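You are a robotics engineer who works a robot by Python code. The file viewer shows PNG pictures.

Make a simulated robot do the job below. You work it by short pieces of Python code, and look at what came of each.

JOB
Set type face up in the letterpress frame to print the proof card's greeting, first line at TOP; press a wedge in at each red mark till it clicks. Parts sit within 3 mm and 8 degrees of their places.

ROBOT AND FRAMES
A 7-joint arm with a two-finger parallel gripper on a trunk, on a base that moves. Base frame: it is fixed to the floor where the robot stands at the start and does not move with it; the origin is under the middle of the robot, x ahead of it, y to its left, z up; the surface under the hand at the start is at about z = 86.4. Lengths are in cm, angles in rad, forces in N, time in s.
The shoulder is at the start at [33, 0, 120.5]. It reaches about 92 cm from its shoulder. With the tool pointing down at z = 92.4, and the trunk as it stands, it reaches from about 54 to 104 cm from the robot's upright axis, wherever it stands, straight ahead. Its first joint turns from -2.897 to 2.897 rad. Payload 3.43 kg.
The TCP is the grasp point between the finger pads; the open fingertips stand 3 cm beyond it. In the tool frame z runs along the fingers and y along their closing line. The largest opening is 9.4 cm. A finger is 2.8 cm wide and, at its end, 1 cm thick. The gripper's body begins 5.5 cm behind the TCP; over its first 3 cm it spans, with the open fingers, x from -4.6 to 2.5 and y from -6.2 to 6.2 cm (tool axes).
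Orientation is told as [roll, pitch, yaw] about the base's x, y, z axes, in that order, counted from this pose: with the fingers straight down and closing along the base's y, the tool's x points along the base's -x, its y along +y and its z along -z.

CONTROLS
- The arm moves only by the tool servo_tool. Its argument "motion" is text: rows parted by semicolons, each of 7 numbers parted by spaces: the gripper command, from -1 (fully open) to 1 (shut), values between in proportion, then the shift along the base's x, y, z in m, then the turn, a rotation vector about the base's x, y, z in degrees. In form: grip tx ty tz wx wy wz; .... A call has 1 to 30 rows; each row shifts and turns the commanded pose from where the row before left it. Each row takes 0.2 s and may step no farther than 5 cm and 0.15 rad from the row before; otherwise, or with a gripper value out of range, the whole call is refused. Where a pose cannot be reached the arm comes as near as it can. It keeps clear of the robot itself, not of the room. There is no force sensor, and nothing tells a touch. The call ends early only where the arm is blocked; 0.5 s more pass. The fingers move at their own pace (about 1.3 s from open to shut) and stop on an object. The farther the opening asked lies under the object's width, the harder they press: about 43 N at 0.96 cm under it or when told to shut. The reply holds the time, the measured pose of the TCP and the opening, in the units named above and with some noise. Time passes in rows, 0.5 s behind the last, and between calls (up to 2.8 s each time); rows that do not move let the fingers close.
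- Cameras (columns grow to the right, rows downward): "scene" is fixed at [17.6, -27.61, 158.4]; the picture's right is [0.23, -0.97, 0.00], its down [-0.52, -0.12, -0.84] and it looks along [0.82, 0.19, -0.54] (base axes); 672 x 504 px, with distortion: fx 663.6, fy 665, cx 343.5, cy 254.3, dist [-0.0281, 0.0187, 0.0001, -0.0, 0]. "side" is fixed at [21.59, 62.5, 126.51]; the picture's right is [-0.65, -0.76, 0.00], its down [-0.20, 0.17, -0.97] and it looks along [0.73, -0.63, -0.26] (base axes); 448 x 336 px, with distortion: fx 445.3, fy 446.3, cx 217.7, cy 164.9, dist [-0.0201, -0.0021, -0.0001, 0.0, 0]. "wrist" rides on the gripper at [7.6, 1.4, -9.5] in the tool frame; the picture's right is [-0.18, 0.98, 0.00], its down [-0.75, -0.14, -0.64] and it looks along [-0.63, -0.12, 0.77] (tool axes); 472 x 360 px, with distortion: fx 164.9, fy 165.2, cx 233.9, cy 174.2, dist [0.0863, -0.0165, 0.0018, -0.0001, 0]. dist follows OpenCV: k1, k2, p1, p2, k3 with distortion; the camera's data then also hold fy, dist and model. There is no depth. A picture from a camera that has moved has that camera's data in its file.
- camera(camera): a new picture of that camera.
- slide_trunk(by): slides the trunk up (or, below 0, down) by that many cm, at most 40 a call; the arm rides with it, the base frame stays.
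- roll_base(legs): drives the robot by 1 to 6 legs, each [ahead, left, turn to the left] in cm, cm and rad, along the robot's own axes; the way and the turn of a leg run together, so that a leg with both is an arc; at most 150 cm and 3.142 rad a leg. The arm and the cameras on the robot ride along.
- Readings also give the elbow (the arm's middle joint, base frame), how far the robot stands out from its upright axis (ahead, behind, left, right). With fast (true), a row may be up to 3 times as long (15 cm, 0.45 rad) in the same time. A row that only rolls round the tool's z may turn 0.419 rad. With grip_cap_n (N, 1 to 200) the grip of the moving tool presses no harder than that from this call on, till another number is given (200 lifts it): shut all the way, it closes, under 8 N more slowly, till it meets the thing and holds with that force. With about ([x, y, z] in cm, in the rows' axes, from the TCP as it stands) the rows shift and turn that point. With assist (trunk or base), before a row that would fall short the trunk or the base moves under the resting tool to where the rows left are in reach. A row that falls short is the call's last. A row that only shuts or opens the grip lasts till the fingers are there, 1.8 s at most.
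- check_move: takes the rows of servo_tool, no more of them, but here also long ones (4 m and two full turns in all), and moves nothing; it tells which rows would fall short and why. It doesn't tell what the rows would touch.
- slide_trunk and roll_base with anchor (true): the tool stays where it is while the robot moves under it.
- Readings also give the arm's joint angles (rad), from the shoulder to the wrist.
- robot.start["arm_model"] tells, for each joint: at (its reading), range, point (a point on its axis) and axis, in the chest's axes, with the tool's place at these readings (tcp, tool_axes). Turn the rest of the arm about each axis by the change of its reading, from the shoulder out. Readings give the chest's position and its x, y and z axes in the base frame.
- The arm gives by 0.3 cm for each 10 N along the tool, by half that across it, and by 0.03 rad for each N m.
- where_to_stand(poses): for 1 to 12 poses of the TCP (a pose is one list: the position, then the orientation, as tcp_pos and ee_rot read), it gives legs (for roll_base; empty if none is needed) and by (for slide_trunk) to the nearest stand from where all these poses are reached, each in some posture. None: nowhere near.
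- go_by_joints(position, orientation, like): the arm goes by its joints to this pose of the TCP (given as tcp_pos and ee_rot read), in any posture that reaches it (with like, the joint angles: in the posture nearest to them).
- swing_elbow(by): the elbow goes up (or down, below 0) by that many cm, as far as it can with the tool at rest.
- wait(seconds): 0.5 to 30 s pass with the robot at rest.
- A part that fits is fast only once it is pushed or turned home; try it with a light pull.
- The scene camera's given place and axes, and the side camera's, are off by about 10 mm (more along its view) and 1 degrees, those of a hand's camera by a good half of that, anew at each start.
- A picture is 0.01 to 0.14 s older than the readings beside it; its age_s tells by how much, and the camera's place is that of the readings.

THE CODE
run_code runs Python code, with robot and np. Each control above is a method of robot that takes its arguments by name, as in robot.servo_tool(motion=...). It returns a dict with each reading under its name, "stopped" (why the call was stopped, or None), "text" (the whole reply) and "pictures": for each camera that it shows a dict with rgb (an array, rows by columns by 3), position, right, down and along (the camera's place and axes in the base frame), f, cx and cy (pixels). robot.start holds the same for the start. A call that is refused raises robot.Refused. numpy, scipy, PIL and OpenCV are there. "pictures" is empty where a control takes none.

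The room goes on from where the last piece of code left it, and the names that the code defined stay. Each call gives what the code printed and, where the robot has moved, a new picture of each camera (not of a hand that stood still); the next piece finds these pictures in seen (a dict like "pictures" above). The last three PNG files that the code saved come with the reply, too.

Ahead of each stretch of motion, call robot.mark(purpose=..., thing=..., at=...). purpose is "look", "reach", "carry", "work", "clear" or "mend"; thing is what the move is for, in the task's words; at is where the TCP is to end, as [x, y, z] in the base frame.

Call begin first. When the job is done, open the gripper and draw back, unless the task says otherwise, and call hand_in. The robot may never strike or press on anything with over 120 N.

Request:
begin()

```text
The code runs in /workdir/runs/start0.
time: 0.0
tcp_pos: [58.94, 28.59, 120.64]
ee_rot: [0.0, 0.0, -0.001]
opening: 9.39
joint angles: [0.086, 1.724, -1.119, 1.829, -1.288, 1.958, -1.307]
elbow: [69.5, 0.23, 127.94]
trunk travel left (down, up): [-40.0, 21.0]
robot x, y, heading: [-0.05, 0.1, -0.002]
stands out: [76.4, 45.0, 35.0, 31.3]
chest position: [32.99, -0.09, 120.44]
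chest axes: [[1.0, 0.0, -0.0002], [0.0, 1.0, -0.0001], [0.0002, 0.0001, 1.0]]
at 0 s; pictures: scene, wrist, side
```

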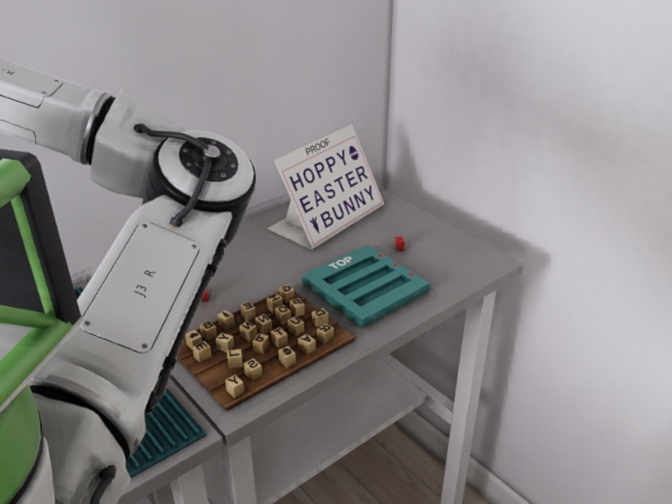

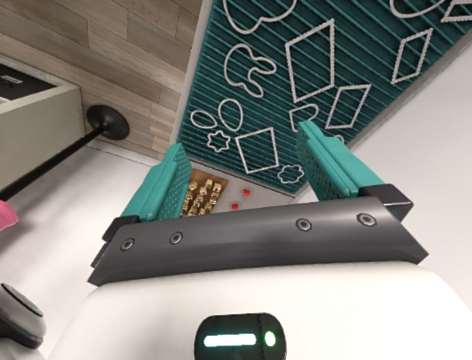

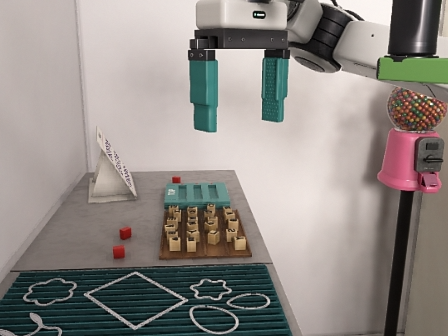

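```python
from PIL import Image
import cv2, json
print(robot.start.keys())
print(robot.start['text'])
print(robot.start['arm_model'])
for k,p in robot.start['pictures'].items():
    print(k,{a:(b if a!='rgb' else b.shape) for a,b in p.items()})
def crop(p,x0,y0,x1,y1,s,name):
    im=Image.fromarray(p['rgb'] if isinstance(p,dict) else p).crop((x0,y0,x1,y1)).resize((int((x1-x0)*s),int((y1-y0)*s)),Image.BICUBIC); im.save(name); return im
P=robot.start['pictures']
crop(P['scene'],160,260,380,420,6,'a.png')
crop(P['scene'],255,110,445,340,5,'b.png')
crop(P['side'],80,110,280,280,6,'c.png')
```

```text
dict_keys(['stopped', 'text', 'time', 'tcp_pos', 'ee_rot', 'opening', 'joint angles', 'elbow', 'trunk travel left (down, up)', 'robot x, y, heading', 'stands out', 'chest position', 'chest axes', 'pictures', 'arm_model'])
time: 0.0
tcp_pos: [58.94, 28.59, 120.64]
ee_rot: [0.0, 0.0, -0.001]
opening: 9.39
joint angles: [0.086, 1.724, -1.119, 1.829, -1.288, 1.958, -1.307]
elbow: [69.5, 0.23, 127.94]
trunk travel left (down, up): [-40.0, 21.0]
robot x, y, heading: [-0.05, 0.1, -0.002]
stands out: [76.4, 45.0, 35.0, 31.3]
chest position: [32.99, -0.09, 120.44]
chest axes: [[1.0, 0.0, -0.0002], [0.0, 1.0, -0.0001], [0.0002, 0.0001, 1.0]]
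{'at': [0.08535, 1.72526, -1.11911, 1.82858, -1.2877, 1.95826, -1.3069], 'range': [[-2.86234, 2.86234], [-1.15192, 2.16421], [-2.56563, 2.56563], [0.03491, 2.56563], [-2.86234, 2.86234], [-2.00713, 2.00713], [-3.00197, 3.00197]], 'point': [[-0.03, -0.01, 10.03], [-0.02, -0.01, 0.03], [10.93, -0.95, 1.74], [36.54, 0.25, 7.36], [37.57, 10.22, 12.31], [25.93, 28.53, 20.76], [25.93, 28.53, 13.76]], 'axis': [[0.0002, 0.0001, -1.0], [-0.0852, -0.9964, -0.0001], [0.9845, -0.0842, 0.154], [-0.1753, -0.4232, 0.8889], [-0.2416, 0.8938, 0.3779], [-0.9654, -0.2608, -0.0003], [0.0002, 0.0002, -1.0]], 'slides': [False, False, False, False, False, False, False], 'tcp': [25.94, 28.53, 0.26], 'tool_axes': [[-1.0, 0.0, -0.0002], [0.0, 1.0, 0.0002], [0.0002, 0.0002, -1.0]]}
scene {'position': array([ 17.6 , -27.61, 158.4 ]), 'right': array([ 0.2306, -0.9731,  0.    ]), 'down': array([-0.5243, -0.1242, -0.8424]), 'along': array([ 0.8197,  0.1942, -0.5389]), 'f': 663.6, 'cx': 343.5, 'cy': 254.3, 'fy': 665.0, 'dist': array([-0.0281,  0.0187,  0.0001, -0.    ,  0.    ]), 'model': 'radial', 'age_s': 0.025, 'rgb': (504, 672, 3)}
wrist {'position': array([ 51.39,  30.  , 130.21]), 'right': array([ 1.847e-01,  9.828e-01, -4.000e-04]), 'down': array([ 0.7539, -0.1414,  0.6416]), 'along': array([ 0.6305, -0.1187, -0.7671]), 'f': 164.9, 'cx': 233.9, 'cy': 174.2, 'fy': 165.2, 'dist': array([ 0.0863, -0.0165,  0.0018, -0.0001,  0.    ]), 'model': 'radial', 'age_s': 0.02, 'rgb': (360, 472, 3)}
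side {'position': array([ 21.59,  62.5 , 126.51]), 'right': array([-0.6534, -0.757 ,  0.    ]), 'down': array([-0.1975,  0.1705, -0.9654]), 'along': array([ 0.7308, -0.6307, -0.2609]), 'f': 445.3, 'cx': 217.7, 'cy': 164.9, 'fy': 446.3, 'dist': array([-0.0201, -0.0021, -0.0001,  0.    ,  0.    ]), 'model': 'radial', 'age_s': 0.038, 'rgb': (336, 448, 3)}
at 0 s; pictures: a.png, b.png, c.png
```

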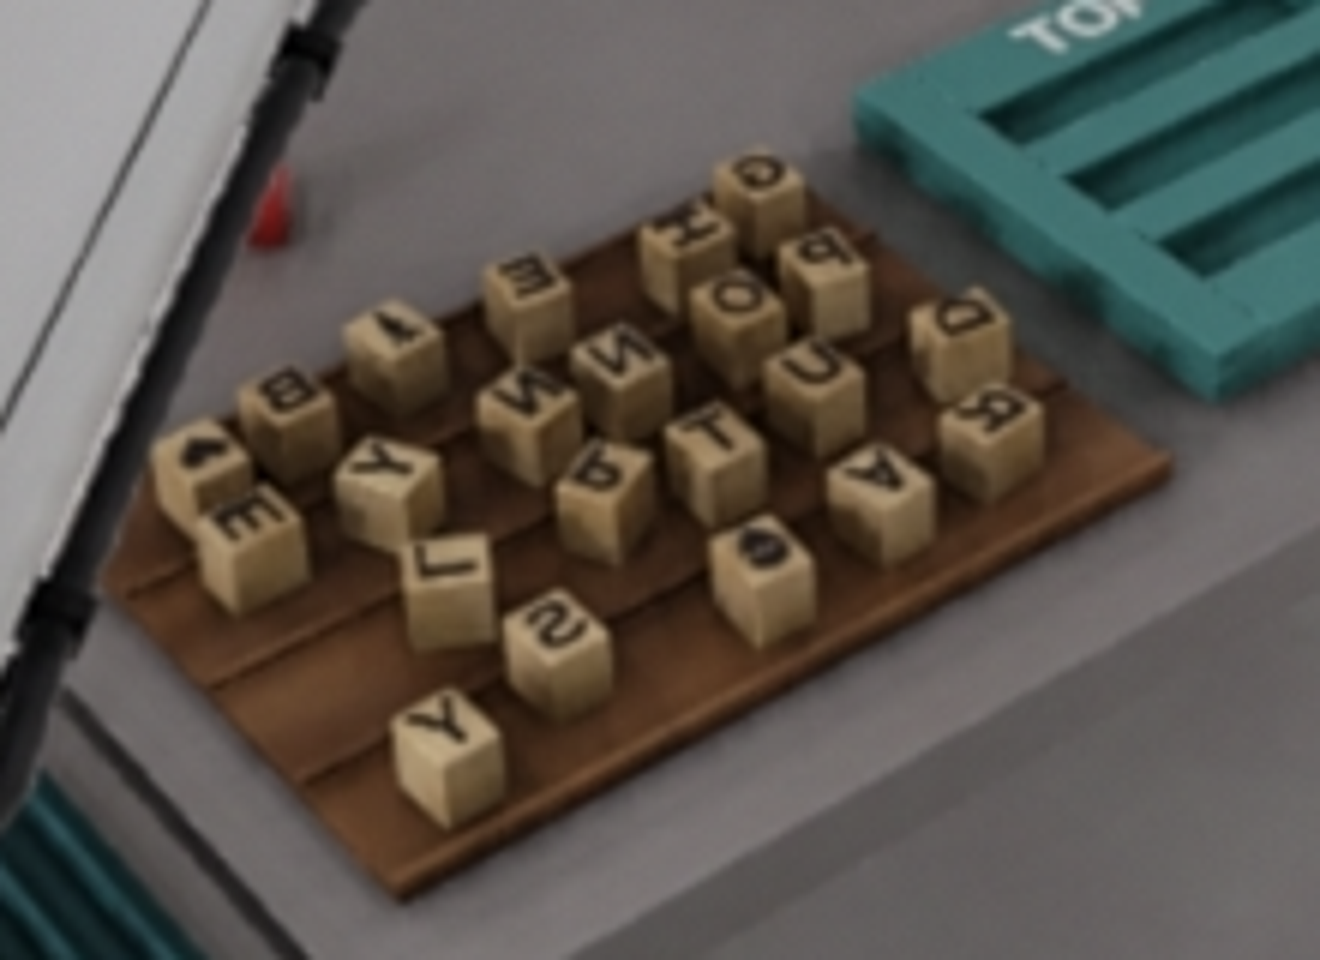

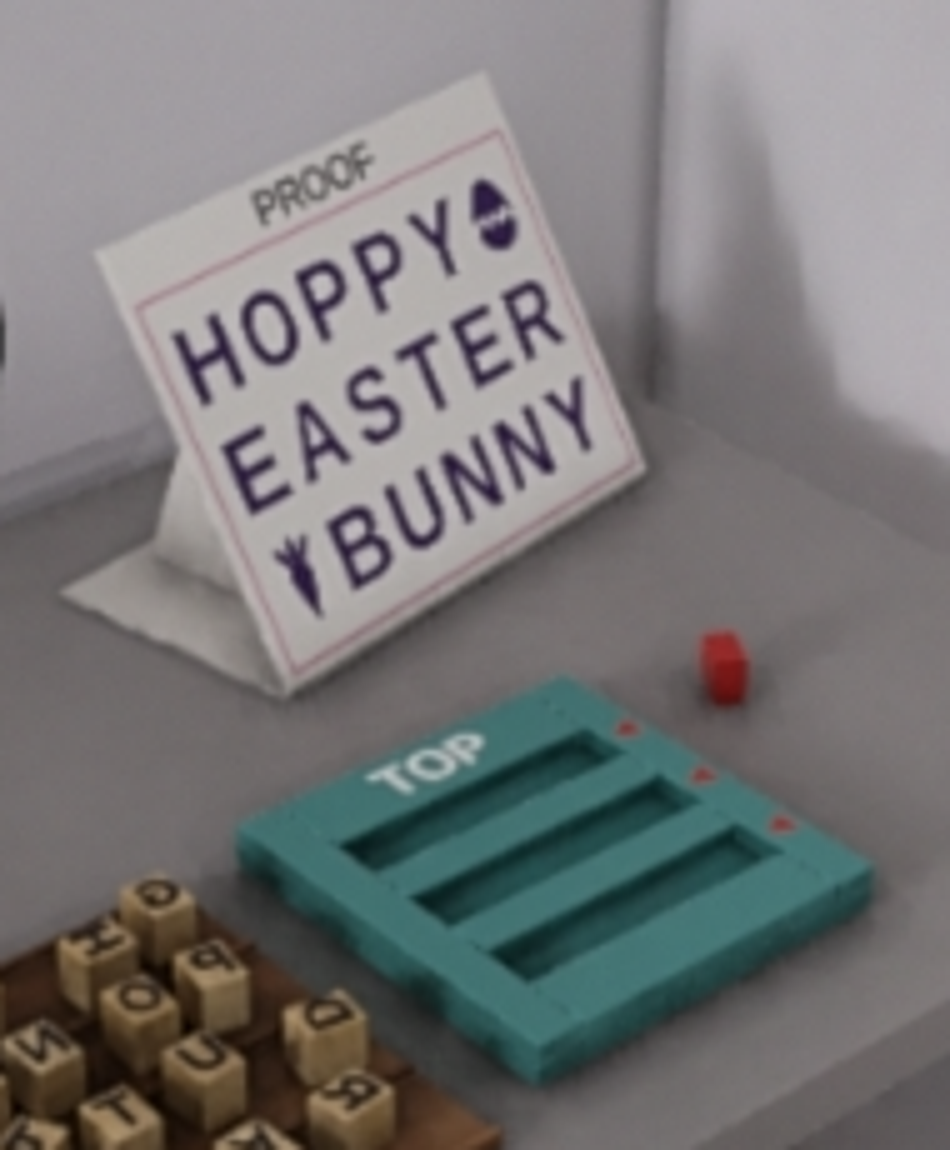

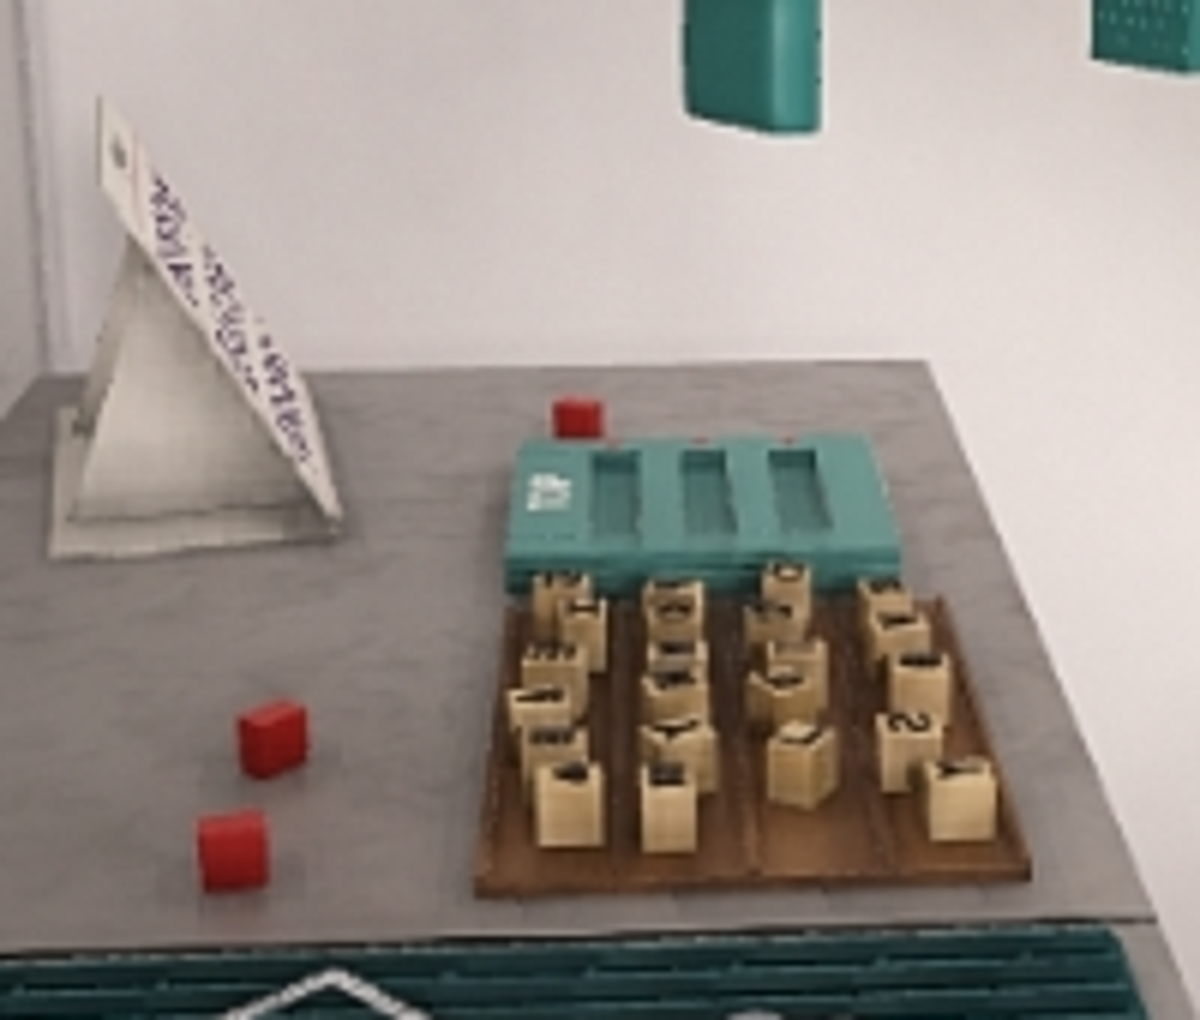

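```python
def grab(cam,n=8):
    ims=[];p=None
    for i in range(n):
        r=robot.camera(camera=cam); p=r['pictures'][cam]; ims.append(p['rgb'].astype(np.float32))
    p=dict(p); p['avg']=np.mean(ims,0); p['rgb']=np.clip(p['avg']+0.5,0,255).astype(np.uint8); p['r']={k:v for k,v in r.items() if k not in('pictures','text')}
    return p
def Kmat(p): return np.array([[p['f'],0,p['cx']],[0,p['fy'],p['cy']],[0,0,1.]])
def Rm(p): return np.array([p['right'],p['down'],p['along']],float)
def proj(p,X):
    X=np.asarray(X,float); sh=X.shape[:-1]; Xc=(X.reshape(-1,3)-p['position'])@Rm(p).T
    x=Xc[:,0]/Xc[:,2]; y=Xc[:,1]/Xc[:,2]; k1,k2,p1,p2,k3=p['dist']; r2=x*x+y*y
    d=1+k1*r2+k2*r2**2+k3*r2**3
    xd=x*d+2*p1*x*y+p2*(r2+2*x*x); yd=y*d+p1*(r2+2*y*y)+2*p2*x*y
    return np.stack([p['f']*xd+p['cx'],p['fy']*yd+p['cy']],-1).reshape(sh+(2,))
def ray(p,uv):
    uv=np.asarray(uv,float).reshape(-1,1,2)
    n=cv2.undistortPointsIter(uv,Kmat(p),np.array(p['dist'],float),None,None,(3,50,1e-9)).reshape(-1,2)
    d=np.c_[n,np.ones(len(n))]@Rm(p); return d/np.linalg.norm(d,axis=1)[:,None]
def back(p,uv,z):
    d=ray(p,uv); t=(z-p['position'][2])/d[:,2]; return p['position']+d*t[:,None]
def tri(obs):
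    A=np.zeros((3,3));b=np.zeros(3)
    for p,uv in obs:
        d=ray(p,uv)[0];M=np.eye(3)-np.outer(d,d);A+=M;b+=M@p['position']
    X=np.linalg.solve(A,b)
    return X,[np.round(proj(p,X)-uv,1) for p,uv in obs]
S0=grab('scene',12); D0=grab('side',12); W0=grab('wrist',6)
print(S0['r']['time'],W0['r']['time'])
def sc(x,y): return (160+x/6-0.5,260+y/6-0.5)
def sb(x,y): return (255+x/5-0.5,110+y/5-0.5)
def sd(x,y): return (80+x/6-0.5,110+y/6-0.5)
pts={'tray near right':(sc(402,885),sd(1028,868)),'tray far right':(sc(1170,457),sd(943,597)),
'frame NR':(sb(540,1045),sd(900,543)),'frame FR':(sb(873,868),sd(868,435)),'frame NL':(sb(238,828),sd(505,548)),'frame FL':(sb(563,675),sd(522,438)),
'wedge':(sb(724,640),sd(578,402)),'Y':(sc(447,722),sd(960,765)),'L':(sc(447,562),sd(800,733)),'cardtop':(sb(97,252),sd(103,180)),'cardbot':(sb(287,695),sd(337,535))}
for k,(a,b) in pts.items():
    X,e=tri([(S0,a),(D0,b)]);print(k,X.round(1),e)
crop(S0,160,260,380,420,6,'a.png')
```

```text
Traceback (most recent call last):
  File "code2", line 29, in <module>
    print(S0['r']['time'],W0['r']['time'])
          ~~~~~~~^^^^^^^^
KeyError: 'time'
at 0 s; pictures: none, as the robot has not moved
```

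```python
print(S0['r'], robot.camera(camera='wrist')['text'])
def sc(x,y): return (160+x/6-0.5,260+y/6-0.5)
def sb(x,y): return (255+x/5-0.5,110+y/5-0.5)
def sd(x,y): return (80+x/6-0.5,110+y/6-0.5)
pts={'tray near right':(sc(402,885),sd(1028,868)),'tray far right':(sc(1170,457),sd(943,597)),
'frame NR':(sb(540,1045),sd(900,543)),'frame FR':(sb(873,868),sd(868,435)),'frame NL':(sb(238,828),sd(505,548)),'frame FL':(sb(563,675),sd(522,438)),
'wedge':(sb(724,640),sd(578,402)),'Y':(sc(447,722),sd(960,765)),'L':(sc(447,562),sd(800,733)),'cardtop':(sb(97,252),sd(103,180)),'cardbot':(sb(287,695),sd(337,535))}
for k,(a,b) in pts.items():
    X,e=tri([(S0,a),(D0,b)]);print(k,X.round(1),e)
crop(S0,160,260,380,420,6,'a.png')
```

```text
{'stopped': None, 'taken': ''} taken
tray near right [79.9  4.5 87. ] [array([-0.1, 10.1]), array([-4.3, -5.8])]
tray far right [ 99.6 -10.1  87.3] [array([0.6, 8.5]), array([-3.1, -4.5])]
frame NR [102.9 -10.8  88.6] [array([0.7, 7.7]), array([-2.7, -4.1])]
frame FR [115.7 -20.4  88.6] [array([0.8, 7.2]), array([-2.4, -3.7])]
frame NL [113.1   2.7  88.7] [array([0.7, 6.1]), array([-2.3, -3.7])]
frame FL [125.8  -6.9  88.8] [array([0.9, 6.5]), array([-2.2, -3.8])]
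wedge [129.5 -12.7  88.8] [array([1. , 7.4]), array([-2.4, -4.2])]
Y [83.2  4.4 89.5] [array([0.2, 9.1]), array([-3.7, -5.2])]
L [89.   6.6 89.3] [array([0.4, 8.2]), array([-3.3, -4.9])]
cardtop [128.8  12.4 103.6] [array([1.3, 5.8]), array([-2.1, -3.9])]
cardbot [124.9   4.1  86.7] [array([0.9, 6.9]), array([-2.5, -4.3])]
at 0 s; pictures: a.png
```

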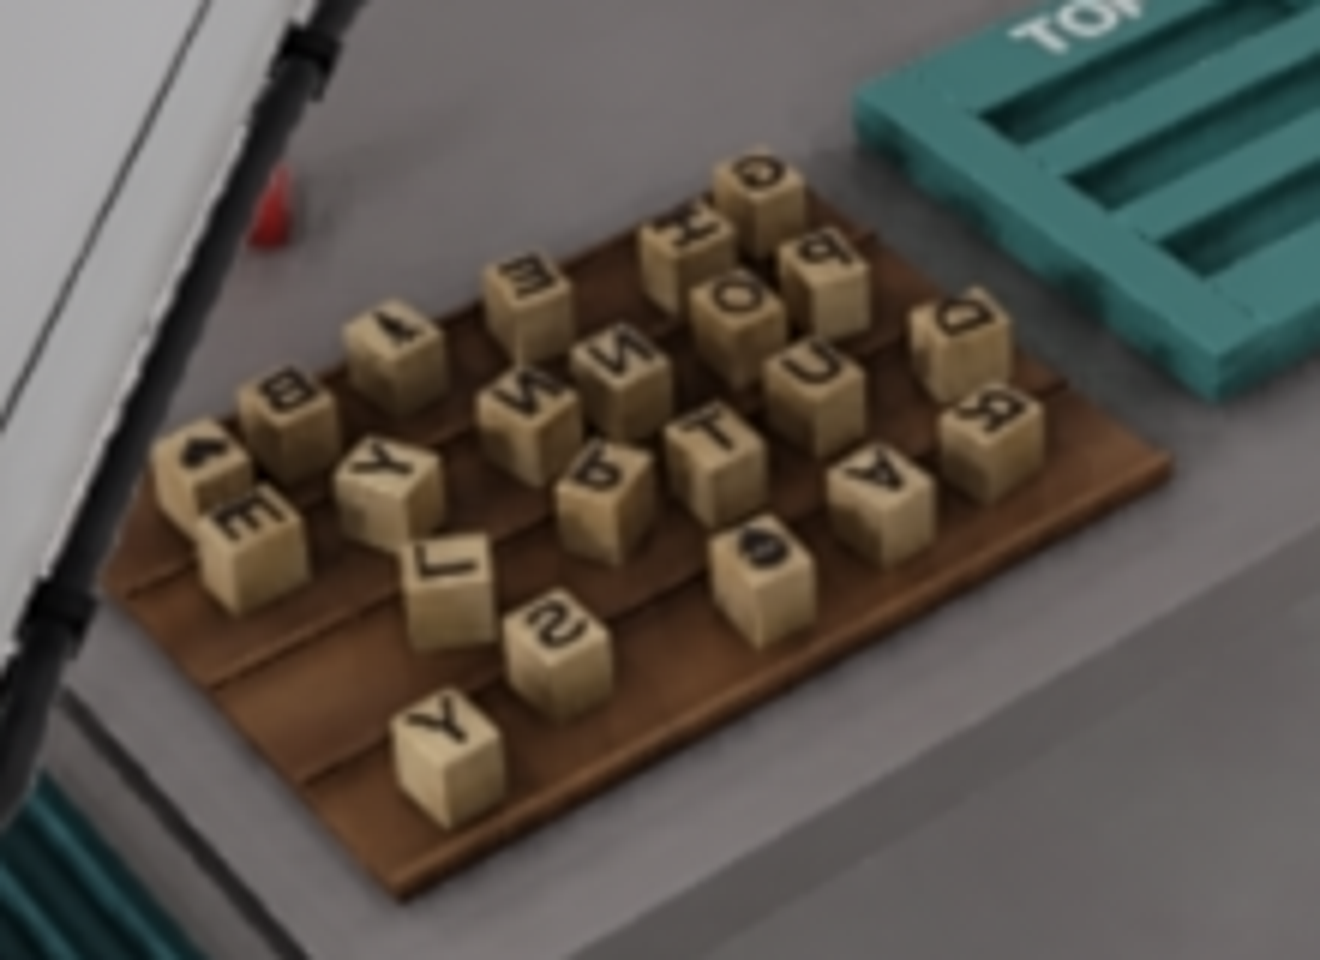

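```python
th=np.radians(-36.8); U=np.array([np.cos(th),np.sin(th),0]); V=np.array([-np.sin(th),np.cos(th),0]); Z=np.array([0,0,1.])
def T2B(u,v,z): return u*U+v*V+z*Z
def B2T(X): X=np.asarray(X); return np.stack([X@U,X@V,X@Z],-1)
def rect(p,u0,u1,v0,v1,z,s,name=None,grid=1,key='rgb',lab=True):
    us=u0+(np.arange(int((u1-u0)*s))+.5)/s; vs=v1-(np.arange(int((v1-v0)*s))+.5)/s
    uu,vv=np.meshgrid(us,vs); X=uu[...,None]*U+vv[...,None]*V+z*Z
    m=proj(p,X).astype(np.float32)
    im=cv2.remap(p[key],m[...,0],m[...,1],cv2.INTER_CUBIC)
    if name:
        o=np.clip(im,0,255).astype(np.uint8).copy()
        if grid:
            for u in np.arange(np.ceil(u0/grid)*grid,u1,grid):
                x=int((u-u0)*s); cv2.line(o,(x,0),(x,8),(255,255,0),1); cv2.putText(o,'%g'%u,(x-8,20),0,0.38,(255,255,0),1)
            for v in np.arange(np.ceil(v0/grid)*grid,v1,grid):
                y=int((v1-v)*s); cv2.line(o,(0,y),(8,y),(255,255,0),1); cv2.putText(o,'%g'%v,(10,y+4),0,0.38,(255,255,0),1)
        Image.fromarray(o).save(name)
    return im
for k,(a,b) in pts.items():
    X,e=tri([(S0,a),(D0,b)]);print(k,B2T(X).round(1), B2T(back(S0,a,X[2])).round(1))
rect(S0,58,90,48,74,89.4,40,'a.png')
rect(S0,84,116,48,76,88.7,40,'b.png')
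rect(S0,20,130,30,100,86.4,11,'c.png',grid=5)
print(B2T([0,0,0]),B2T(robot.start['tcp_pos']))
```

```text
tray near right [61.2 51.5 87. ] [[62.3 53.2 87. ]]
tray far right [85.8 51.5 87.3] [[87.1 53.2 87.3]]
frame NR [88.8 53.  88.6] [[90.1 54.6 88.6]]
frame FR [104.9  53.   88.6] [[106.4  54.7  88.6]]
frame NL [88.9 69.9 88.7] [[90.  71.5 88.7]]
frame FL [104.9  69.9  88.8] [[106.4  71.7  88.8]]
wedge [111.3  67.4  88.8] [[113.1  69.5  88.8]]
Y [64.  53.4 89.5] [[65.  55.  89.5]]
L [67.3 58.6 89.3] [[68.2 60.3 89.3]]
cardtop [ 95.8  87.1 103.6] [[ 97.1  89.4 103.6]]
cardbot [97.6 78.1 86.7] [[99.  80.3 86.7]]
[0. 0. 0.] [ 30.06902232  58.19936079 120.64      ]
at 0 s; pictures: a.png, b.png, c.png
```

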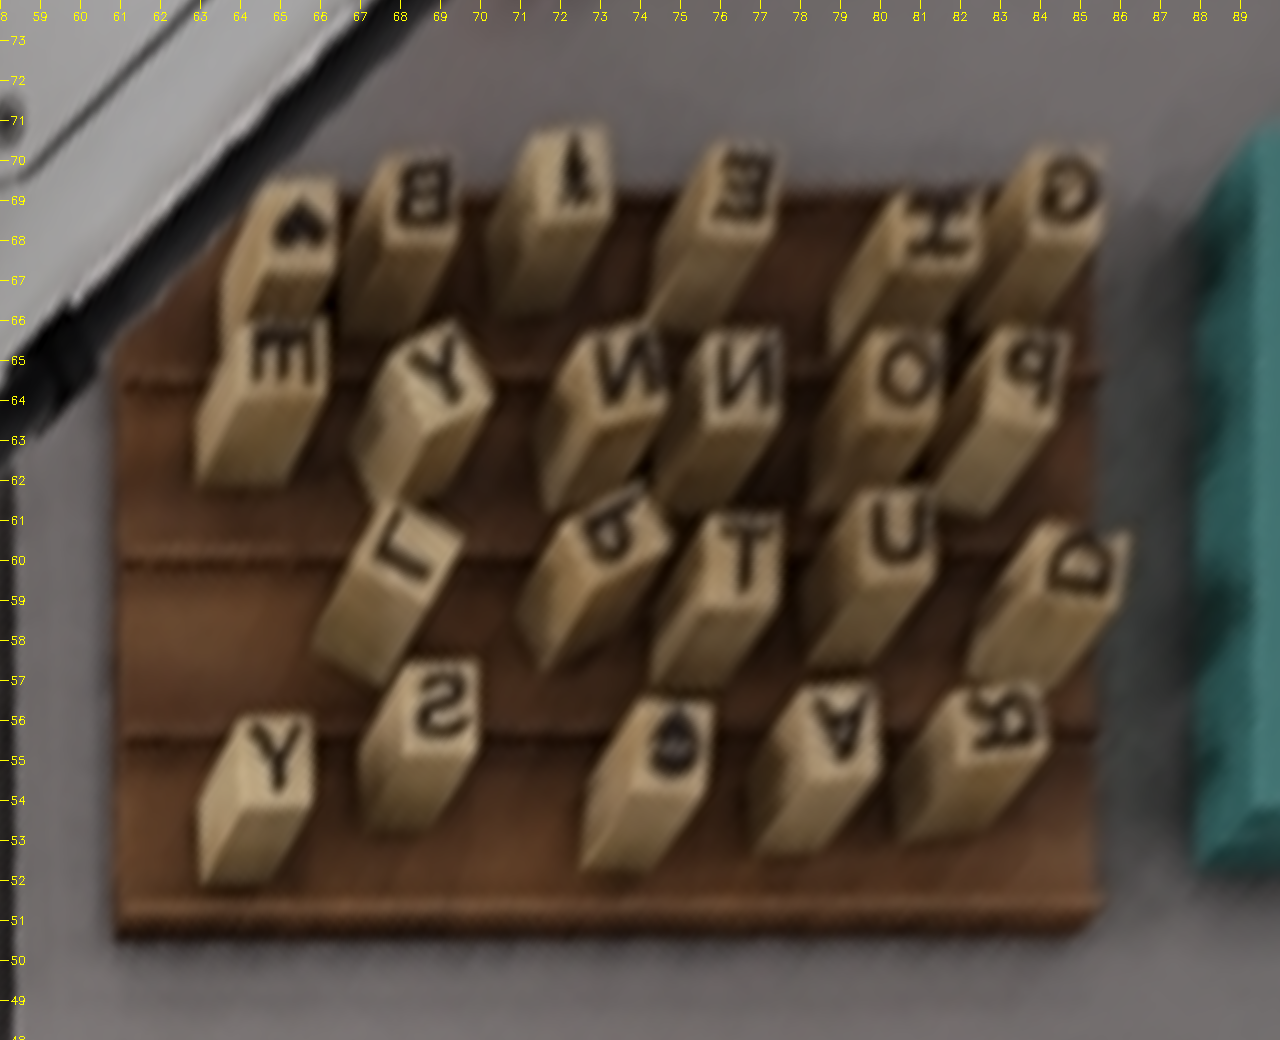

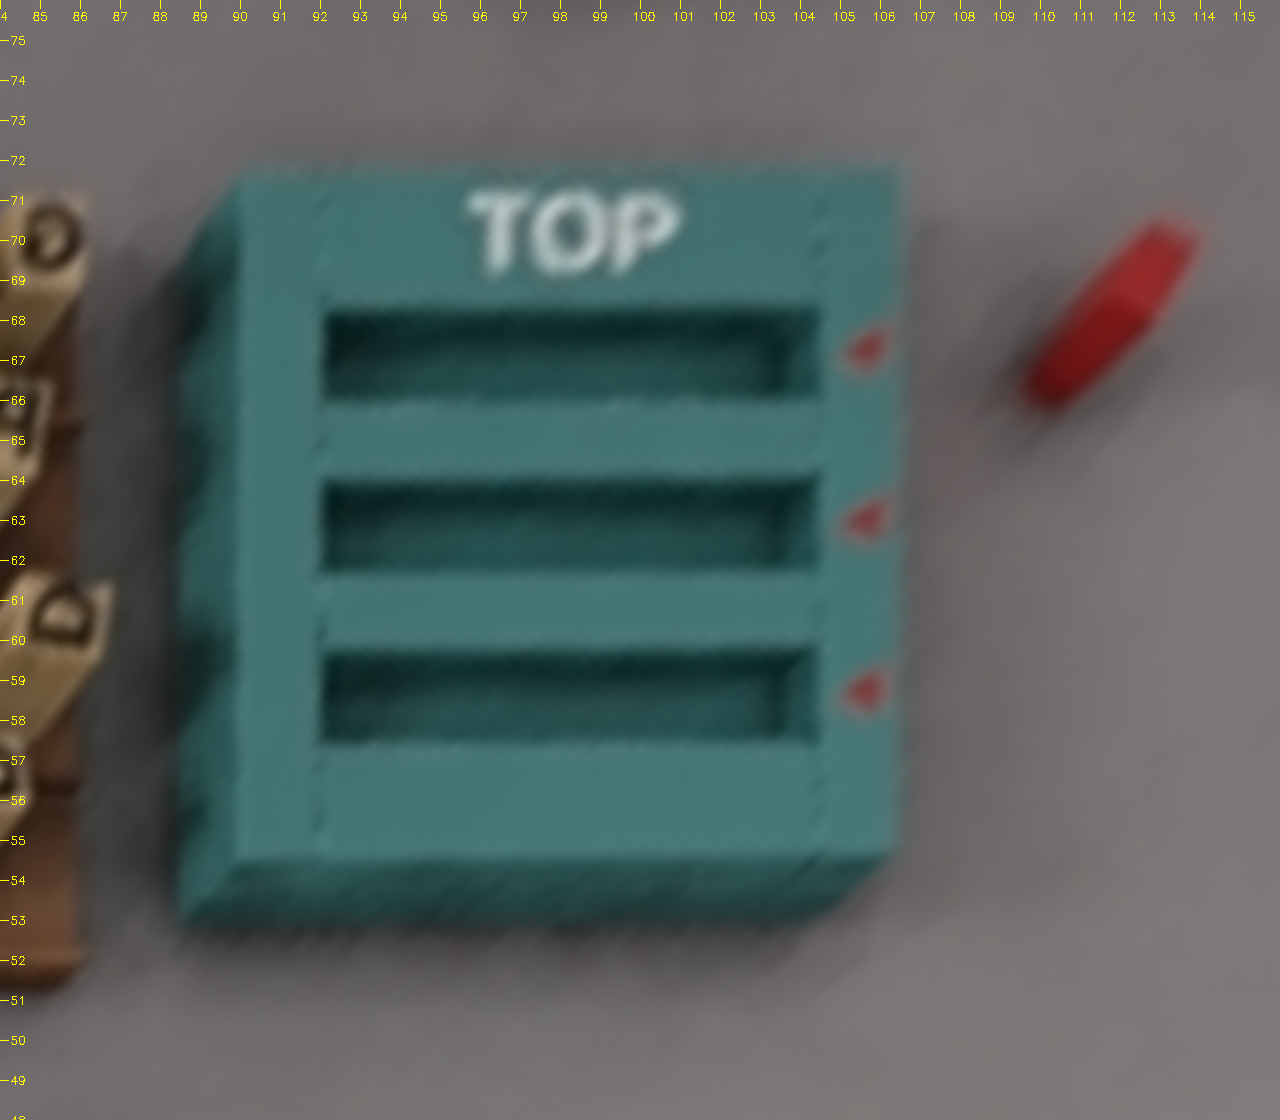

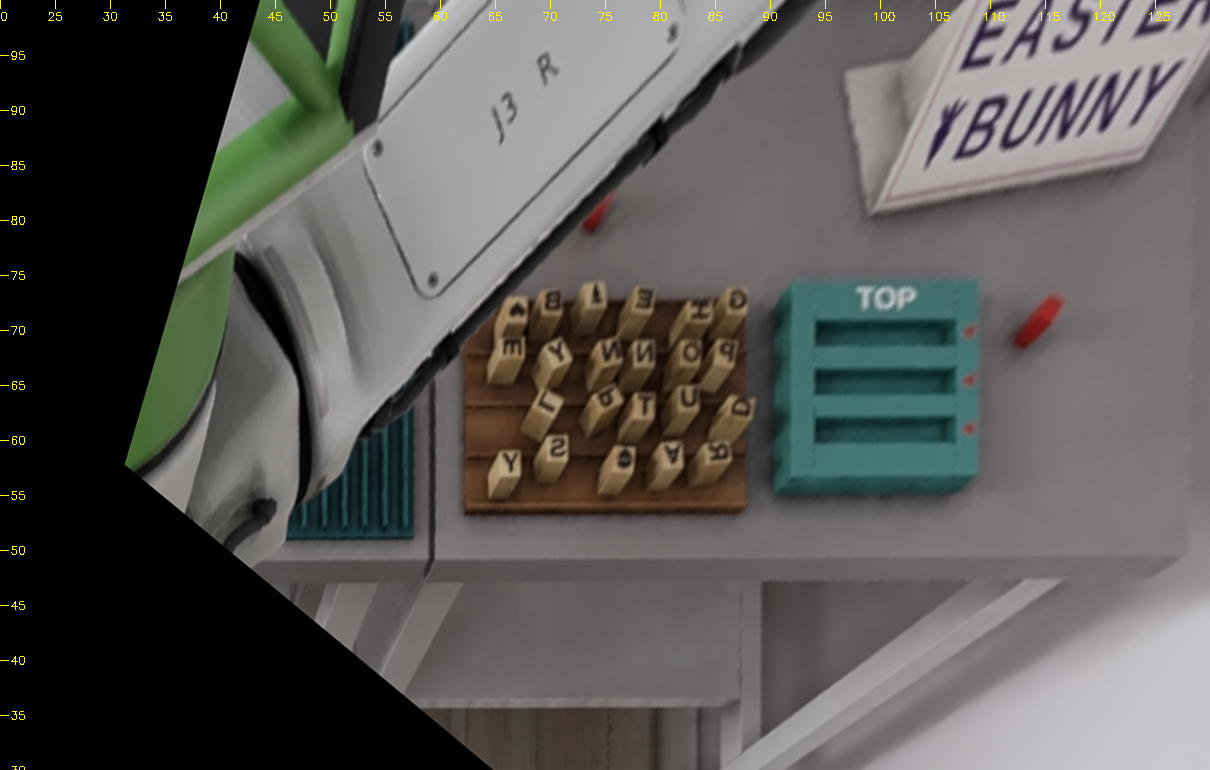

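```python
print('pole base',B2T(back(W0,(107,121),2)), B2T(back(W0,[(88,115),(128,125),(110,105),(105,138)],1)))
X,e=tri([(W0,(30,178)),(D0,(400,320))]);print('pole',B2T(X),e)
for uv in [(403,250),(378,180),(447,180),(400,330)]:
    d=B2T(ray(D0,uv)[0]);o=B2T(D0['position']);print(uv,[ (o+d*(u-o[0])/d[0]).round(0) for u in (90,100,110,120)])
print('cabinet',B2T(back(W0,[(83,135),(85,147)],0)))
print('wedges side',B2T(back(D0,[sd(273,712),sd(232,820),sd(578,402)],88.8)))
print('wedges wrist',B2T(back(W0,[(246,191),(235,206)],88)))
print('cams',B2T(S0['position']),B2T(D0['position']))
print('table corner',B2T(back(S0,[(522,265),(226,437),(385,190)],86.4)))
print('wall base',B2T(back(S0,[(400,420),(510,500)],0)))
poses=[list(T2B(u,v,z))+[0,0,np.radians(-36.8)] for u,v,z in [(63,53,92),(63,78,92),(111,67,92),(103,56,92),(85,68,100)]]
print(robot.where_to_stand(poses=[[float(x) for x in p] for p in poses])['text'])
crop(W0,0,0,472,360,2.6,'a.png'); crop(D0,0,0,448,336,2.7,'b.png'); crop(S0,0,0,672,504,1.9,'c.png')
```

```text
pole base [[114.53131272  -9.16004316   2.        ]] [[116.3804131  -21.6488538    1.        ]
 [111.51938704   4.38991431   1.        ]
 [100.93060087  -7.73811936   1.        ]
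 [132.13216753 -11.05247216   1.        ]]
pole [ 35.85788597  38.45697098 104.18525169] [array([  45.2, -109.4]), array([ -33.6, -107.8])]
(403, 250) [array([90.,  3., 71.]), array([100.,  -2.,  66.]), array([110.,  -8.,  61.]), array([120., -13.,  56.])]
(378, 180) [array([90., 12., 92.]), array([100.,   8.,  89.]), array([110.,   3.,  85.]), array([120.,  -1.,  82.])]
(447, 180) [array([90., -7., 91.]), array([100., -13.,  88.]), array([110., -20.,  85.]), array([120., -26.,  82.])]
(400, 330) [array([90.,  1., 45.]), array([100.,  -5.,  37.]), array([110., -10.,  30.]), array([120., -16.,  23.])]
cabinet [[137.73085746 -26.64068538   0.        ]
 [149.95617986 -25.99753111   0.        ]]
wedges side [[ 68.97999744  76.55534722  88.8       ]
 [ 60.19711979  76.73604027  88.8       ]
 [106.79393784  66.54217515  88.8       ]]
wedges wrist [[60.06929531 77.81857206 88.        ]
 [69.37819842 77.96934695 88.        ]]
cams [ 30.63191368 -11.56537782 158.4       ] [-20.15118461  62.97863018 126.51      ]
table corner [[127.24390735  49.3065056   86.4       ]
 [ 59.45077206  48.80378857  86.4       ]
 [128.45418808  90.18474956  86.4       ]]
wall base [[140.42287995  91.74416977   0.        ]
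 [143.21627498  50.06971183   0.        ]]
legs: [[37.5, -15.0, 0.0]]
by: 0.0
at 0 s; pictures: scene, wrist, side, a.png, b.png, c.png
```

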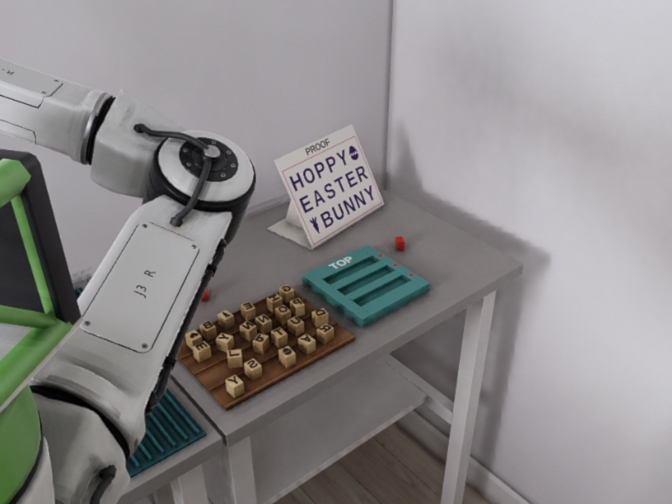

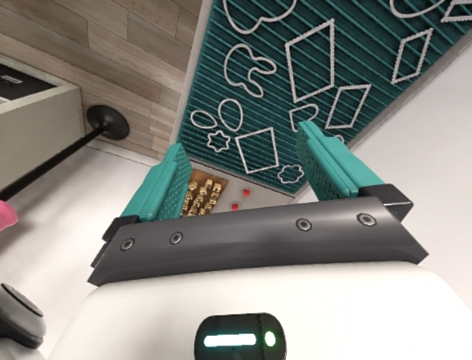

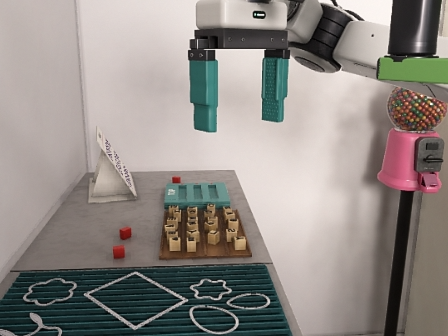

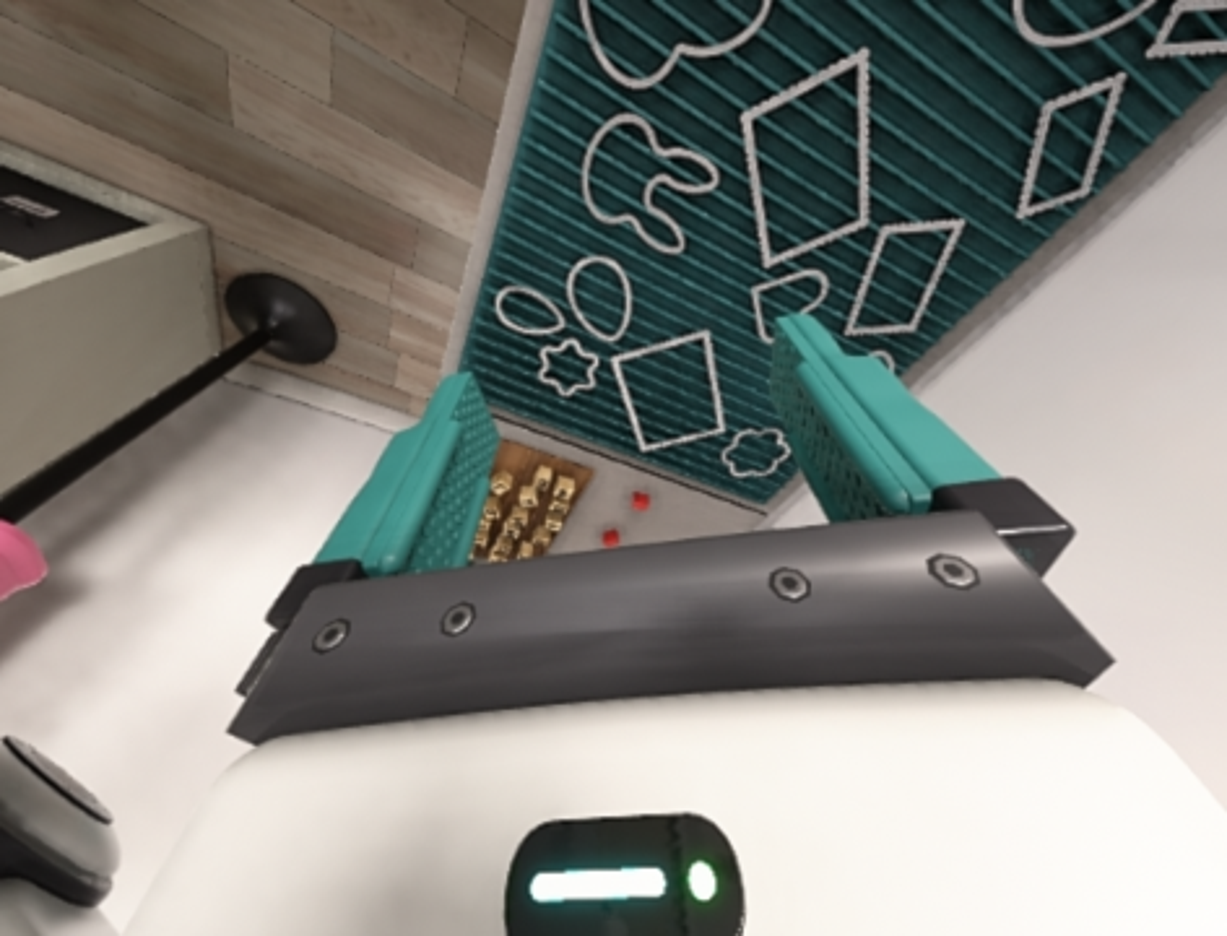

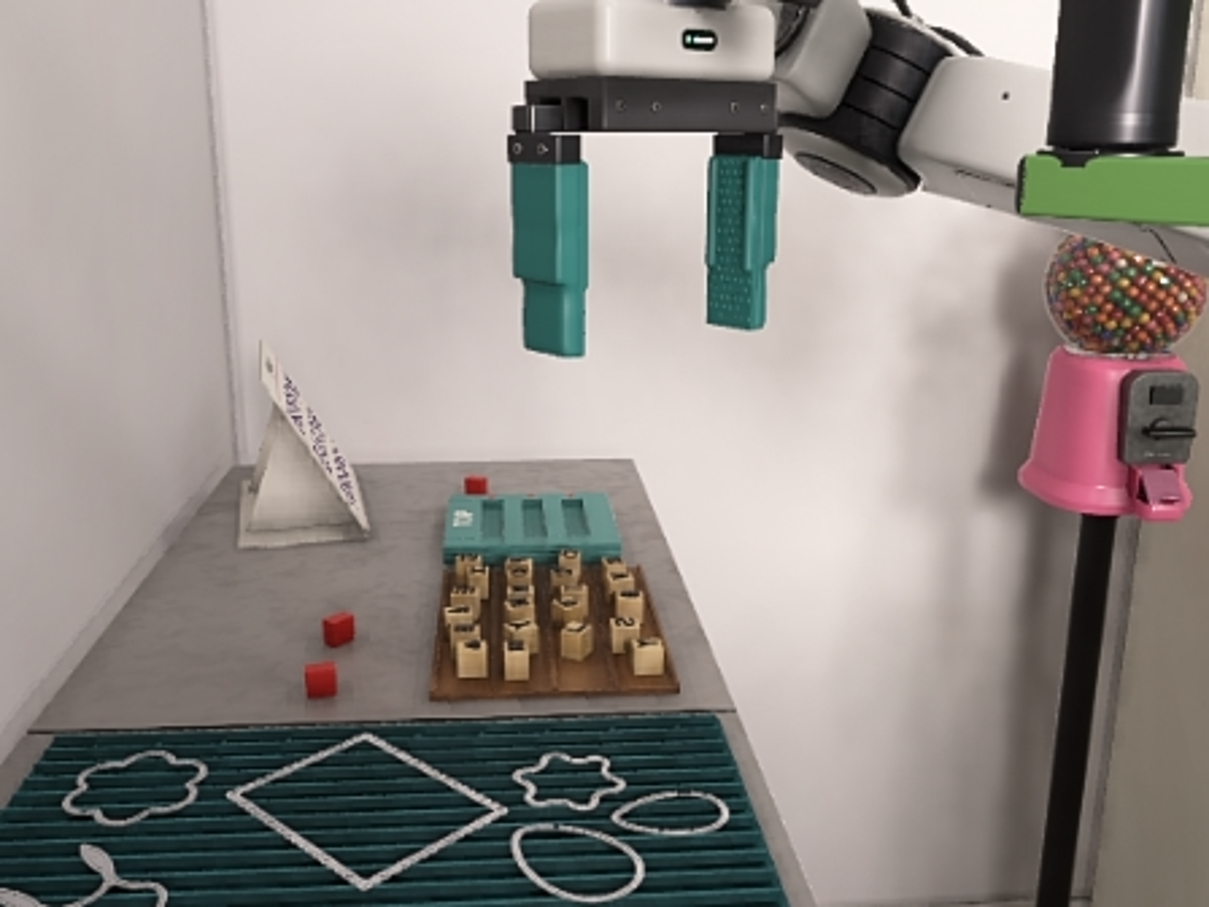

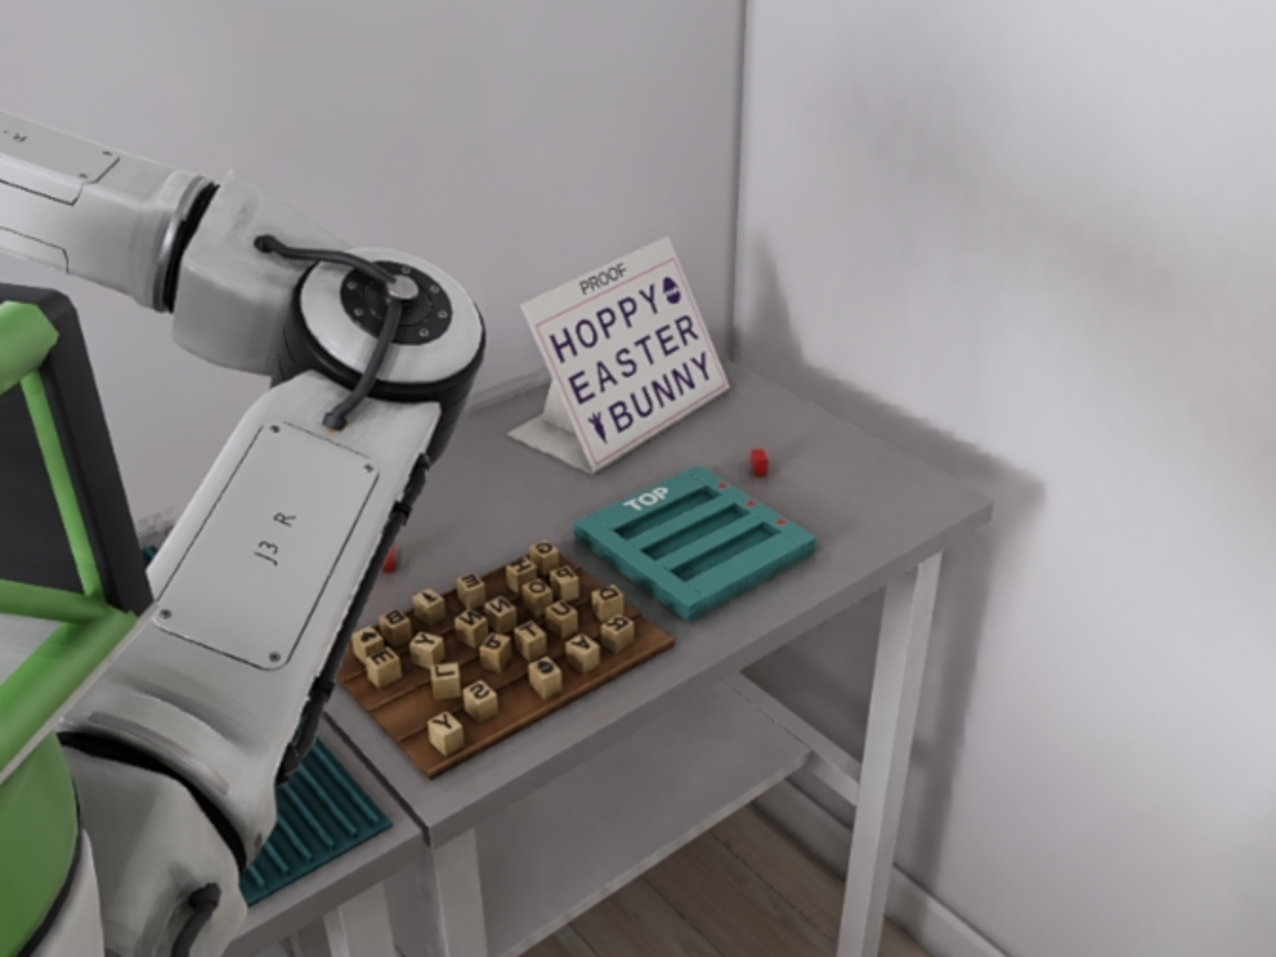

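```python
im=rect(W0,-40,150,-80,70,0,6,'a.png',grid=10)
im=np.array(Image.open('a.png'))
def px(u,v): return (int((u+40)*6),int((70-v)*6))
c=[B2T([x,y,0])[:2] for x,y in [(45,31),(45,-31),(-45,-31),(-45,31)]]
cv2.polylines(im,[np.array([px(*q) for q in c])],True,(255,0,0),1); Image.fromarray(im).save('a.png')
print('cab',B2T(back(W0,[(80,88),(78,85),(0,55),(60,82)],0)))
print('top row',back(W0,[(x,0) for x in range(0,220,30)],0).round(0))
from scipy.spatial.transform import Rotation as Rot
AM=robot.start['arm_model']
def fk(q):
    pts=np.array(AM['point'],float); ax=np.array(AM['axis'],float); tcp=np.array(AM['tcp'],float); R=np.array(AM['tool_axes'],float).T
    for i in range(7):
        r=Rot.from_rotvec(ax[i]/np.linalg.norm(ax[i])*(q[i]-AM['at'][i])).as_matrix(); o=pts[i].copy()
        pts[i+1:]=(pts[i+1:]-o)@r.T+o; ax[i+1:]=ax[i+1:]@r.T; tcp=r@(tcp-o)+o; R=r@R
    return tcp,R,pts
print(fk(np.zeros(7)))
```

```text
cab [[ 98.28625002 -25.54908351   0.        ]
 [ 96.75813266 -26.50124948   0.        ]
 [ 98.82787758 -64.76647419   0.        ]
 [100.04920693 -36.35967065   0.        ]]
top row [[ 21. -87.   0.]
 [ 23. -72.   0.]
 [ 26. -57.   0.]
 [ 28. -42.   0.]
 [ 31. -27.   0.]
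 [ 33. -11.   0.]
 [ 36.   4.   0.]
 [ 38.  20.   0.]]
(array([ 6.95641714e-03, -6.47307600e+00, -9.04722866e+01]), array([[-1.00000002e+00, -5.24300223e-05,  3.21904574e-05],
       [-5.24706575e-05,  1.00000002e+00, -1.97322262e-05],
       [-3.21894213e-05, -1.97339135e-05, -1.00000004e+00]]), array([[-3.00000000e-02, -1.00000000e-02,  1.00300000e+01],
       [-1.99438744e-02, -9.31438860e-03,  3.00000798e-02],
       [-2.10548095e-02, -1.18926940e-02, -1.10925083e+01],
       [ 3.73772697e+00, -9.59500134e-03, -3.70688062e+01],
       [-6.36198400e-03, -9.61065670e-03, -4.76019016e+01],
       [-1.99007057e-03, -6.46825521e+00, -6.99722858e+01],
       [-7.78295571e-04, -6.47010999e+00, -7.69722855e+01]]))
at 0 s; pictures: a.png
```

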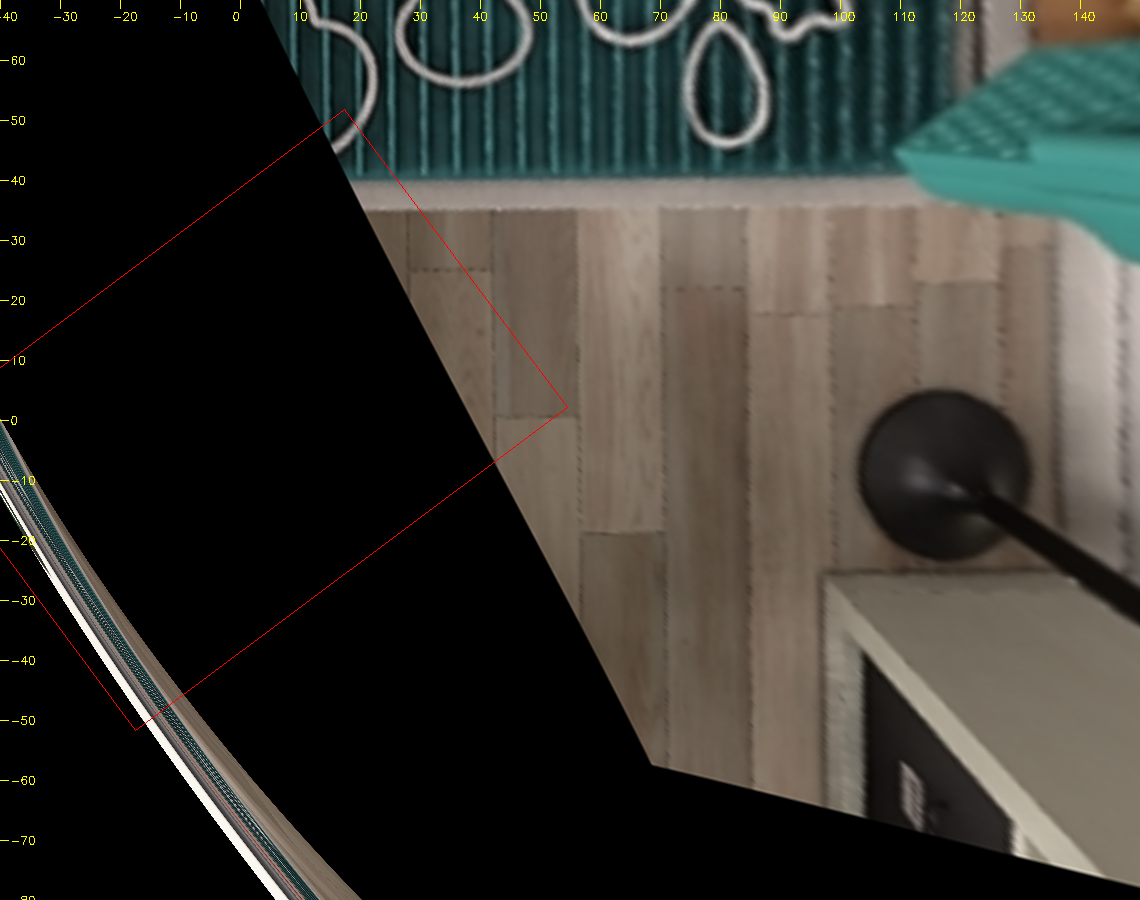

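```python
LOG=[]
def show(r): print({k:r[k] for k in ('stopped','time','tcp_pos','ee_rot','opening','joint angles','elbow') if k in r})
robot.mark(purpose='reach',thing='type in the tray',at=[94.5,-0.6,120.6])
r=robot.roll_base(legs=[[35.6,-29.2,0.0]])
print(r['text']); last=r
```

```text
time: 3.6
tcp_pos: [95.64, -1.04, 120.7]
ee_rot: [-0.001, 0.0, -0.005]
opening: 9.39
joint angles: [0.086, 1.724, -1.119, 1.829, -1.288, 1.958, -1.307]
elbow: [106.35, -29.28, 127.76]
trunk travel left (down, up): [-40.0, 21.0]
robot x, y, heading: [36.39, -28.82, -0.001]
stands out: [76.4, 45.0, 35.1, 33.8]
chest position: [69.73, -29.44, 120.47]
chest axes: [[1.0, -0.0047, -0.0001], [0.0047, 1.0, -0.0002], [0.0001, 0.0002, 1.0]]
at 4 s; pictures: scene, wrist, side
```

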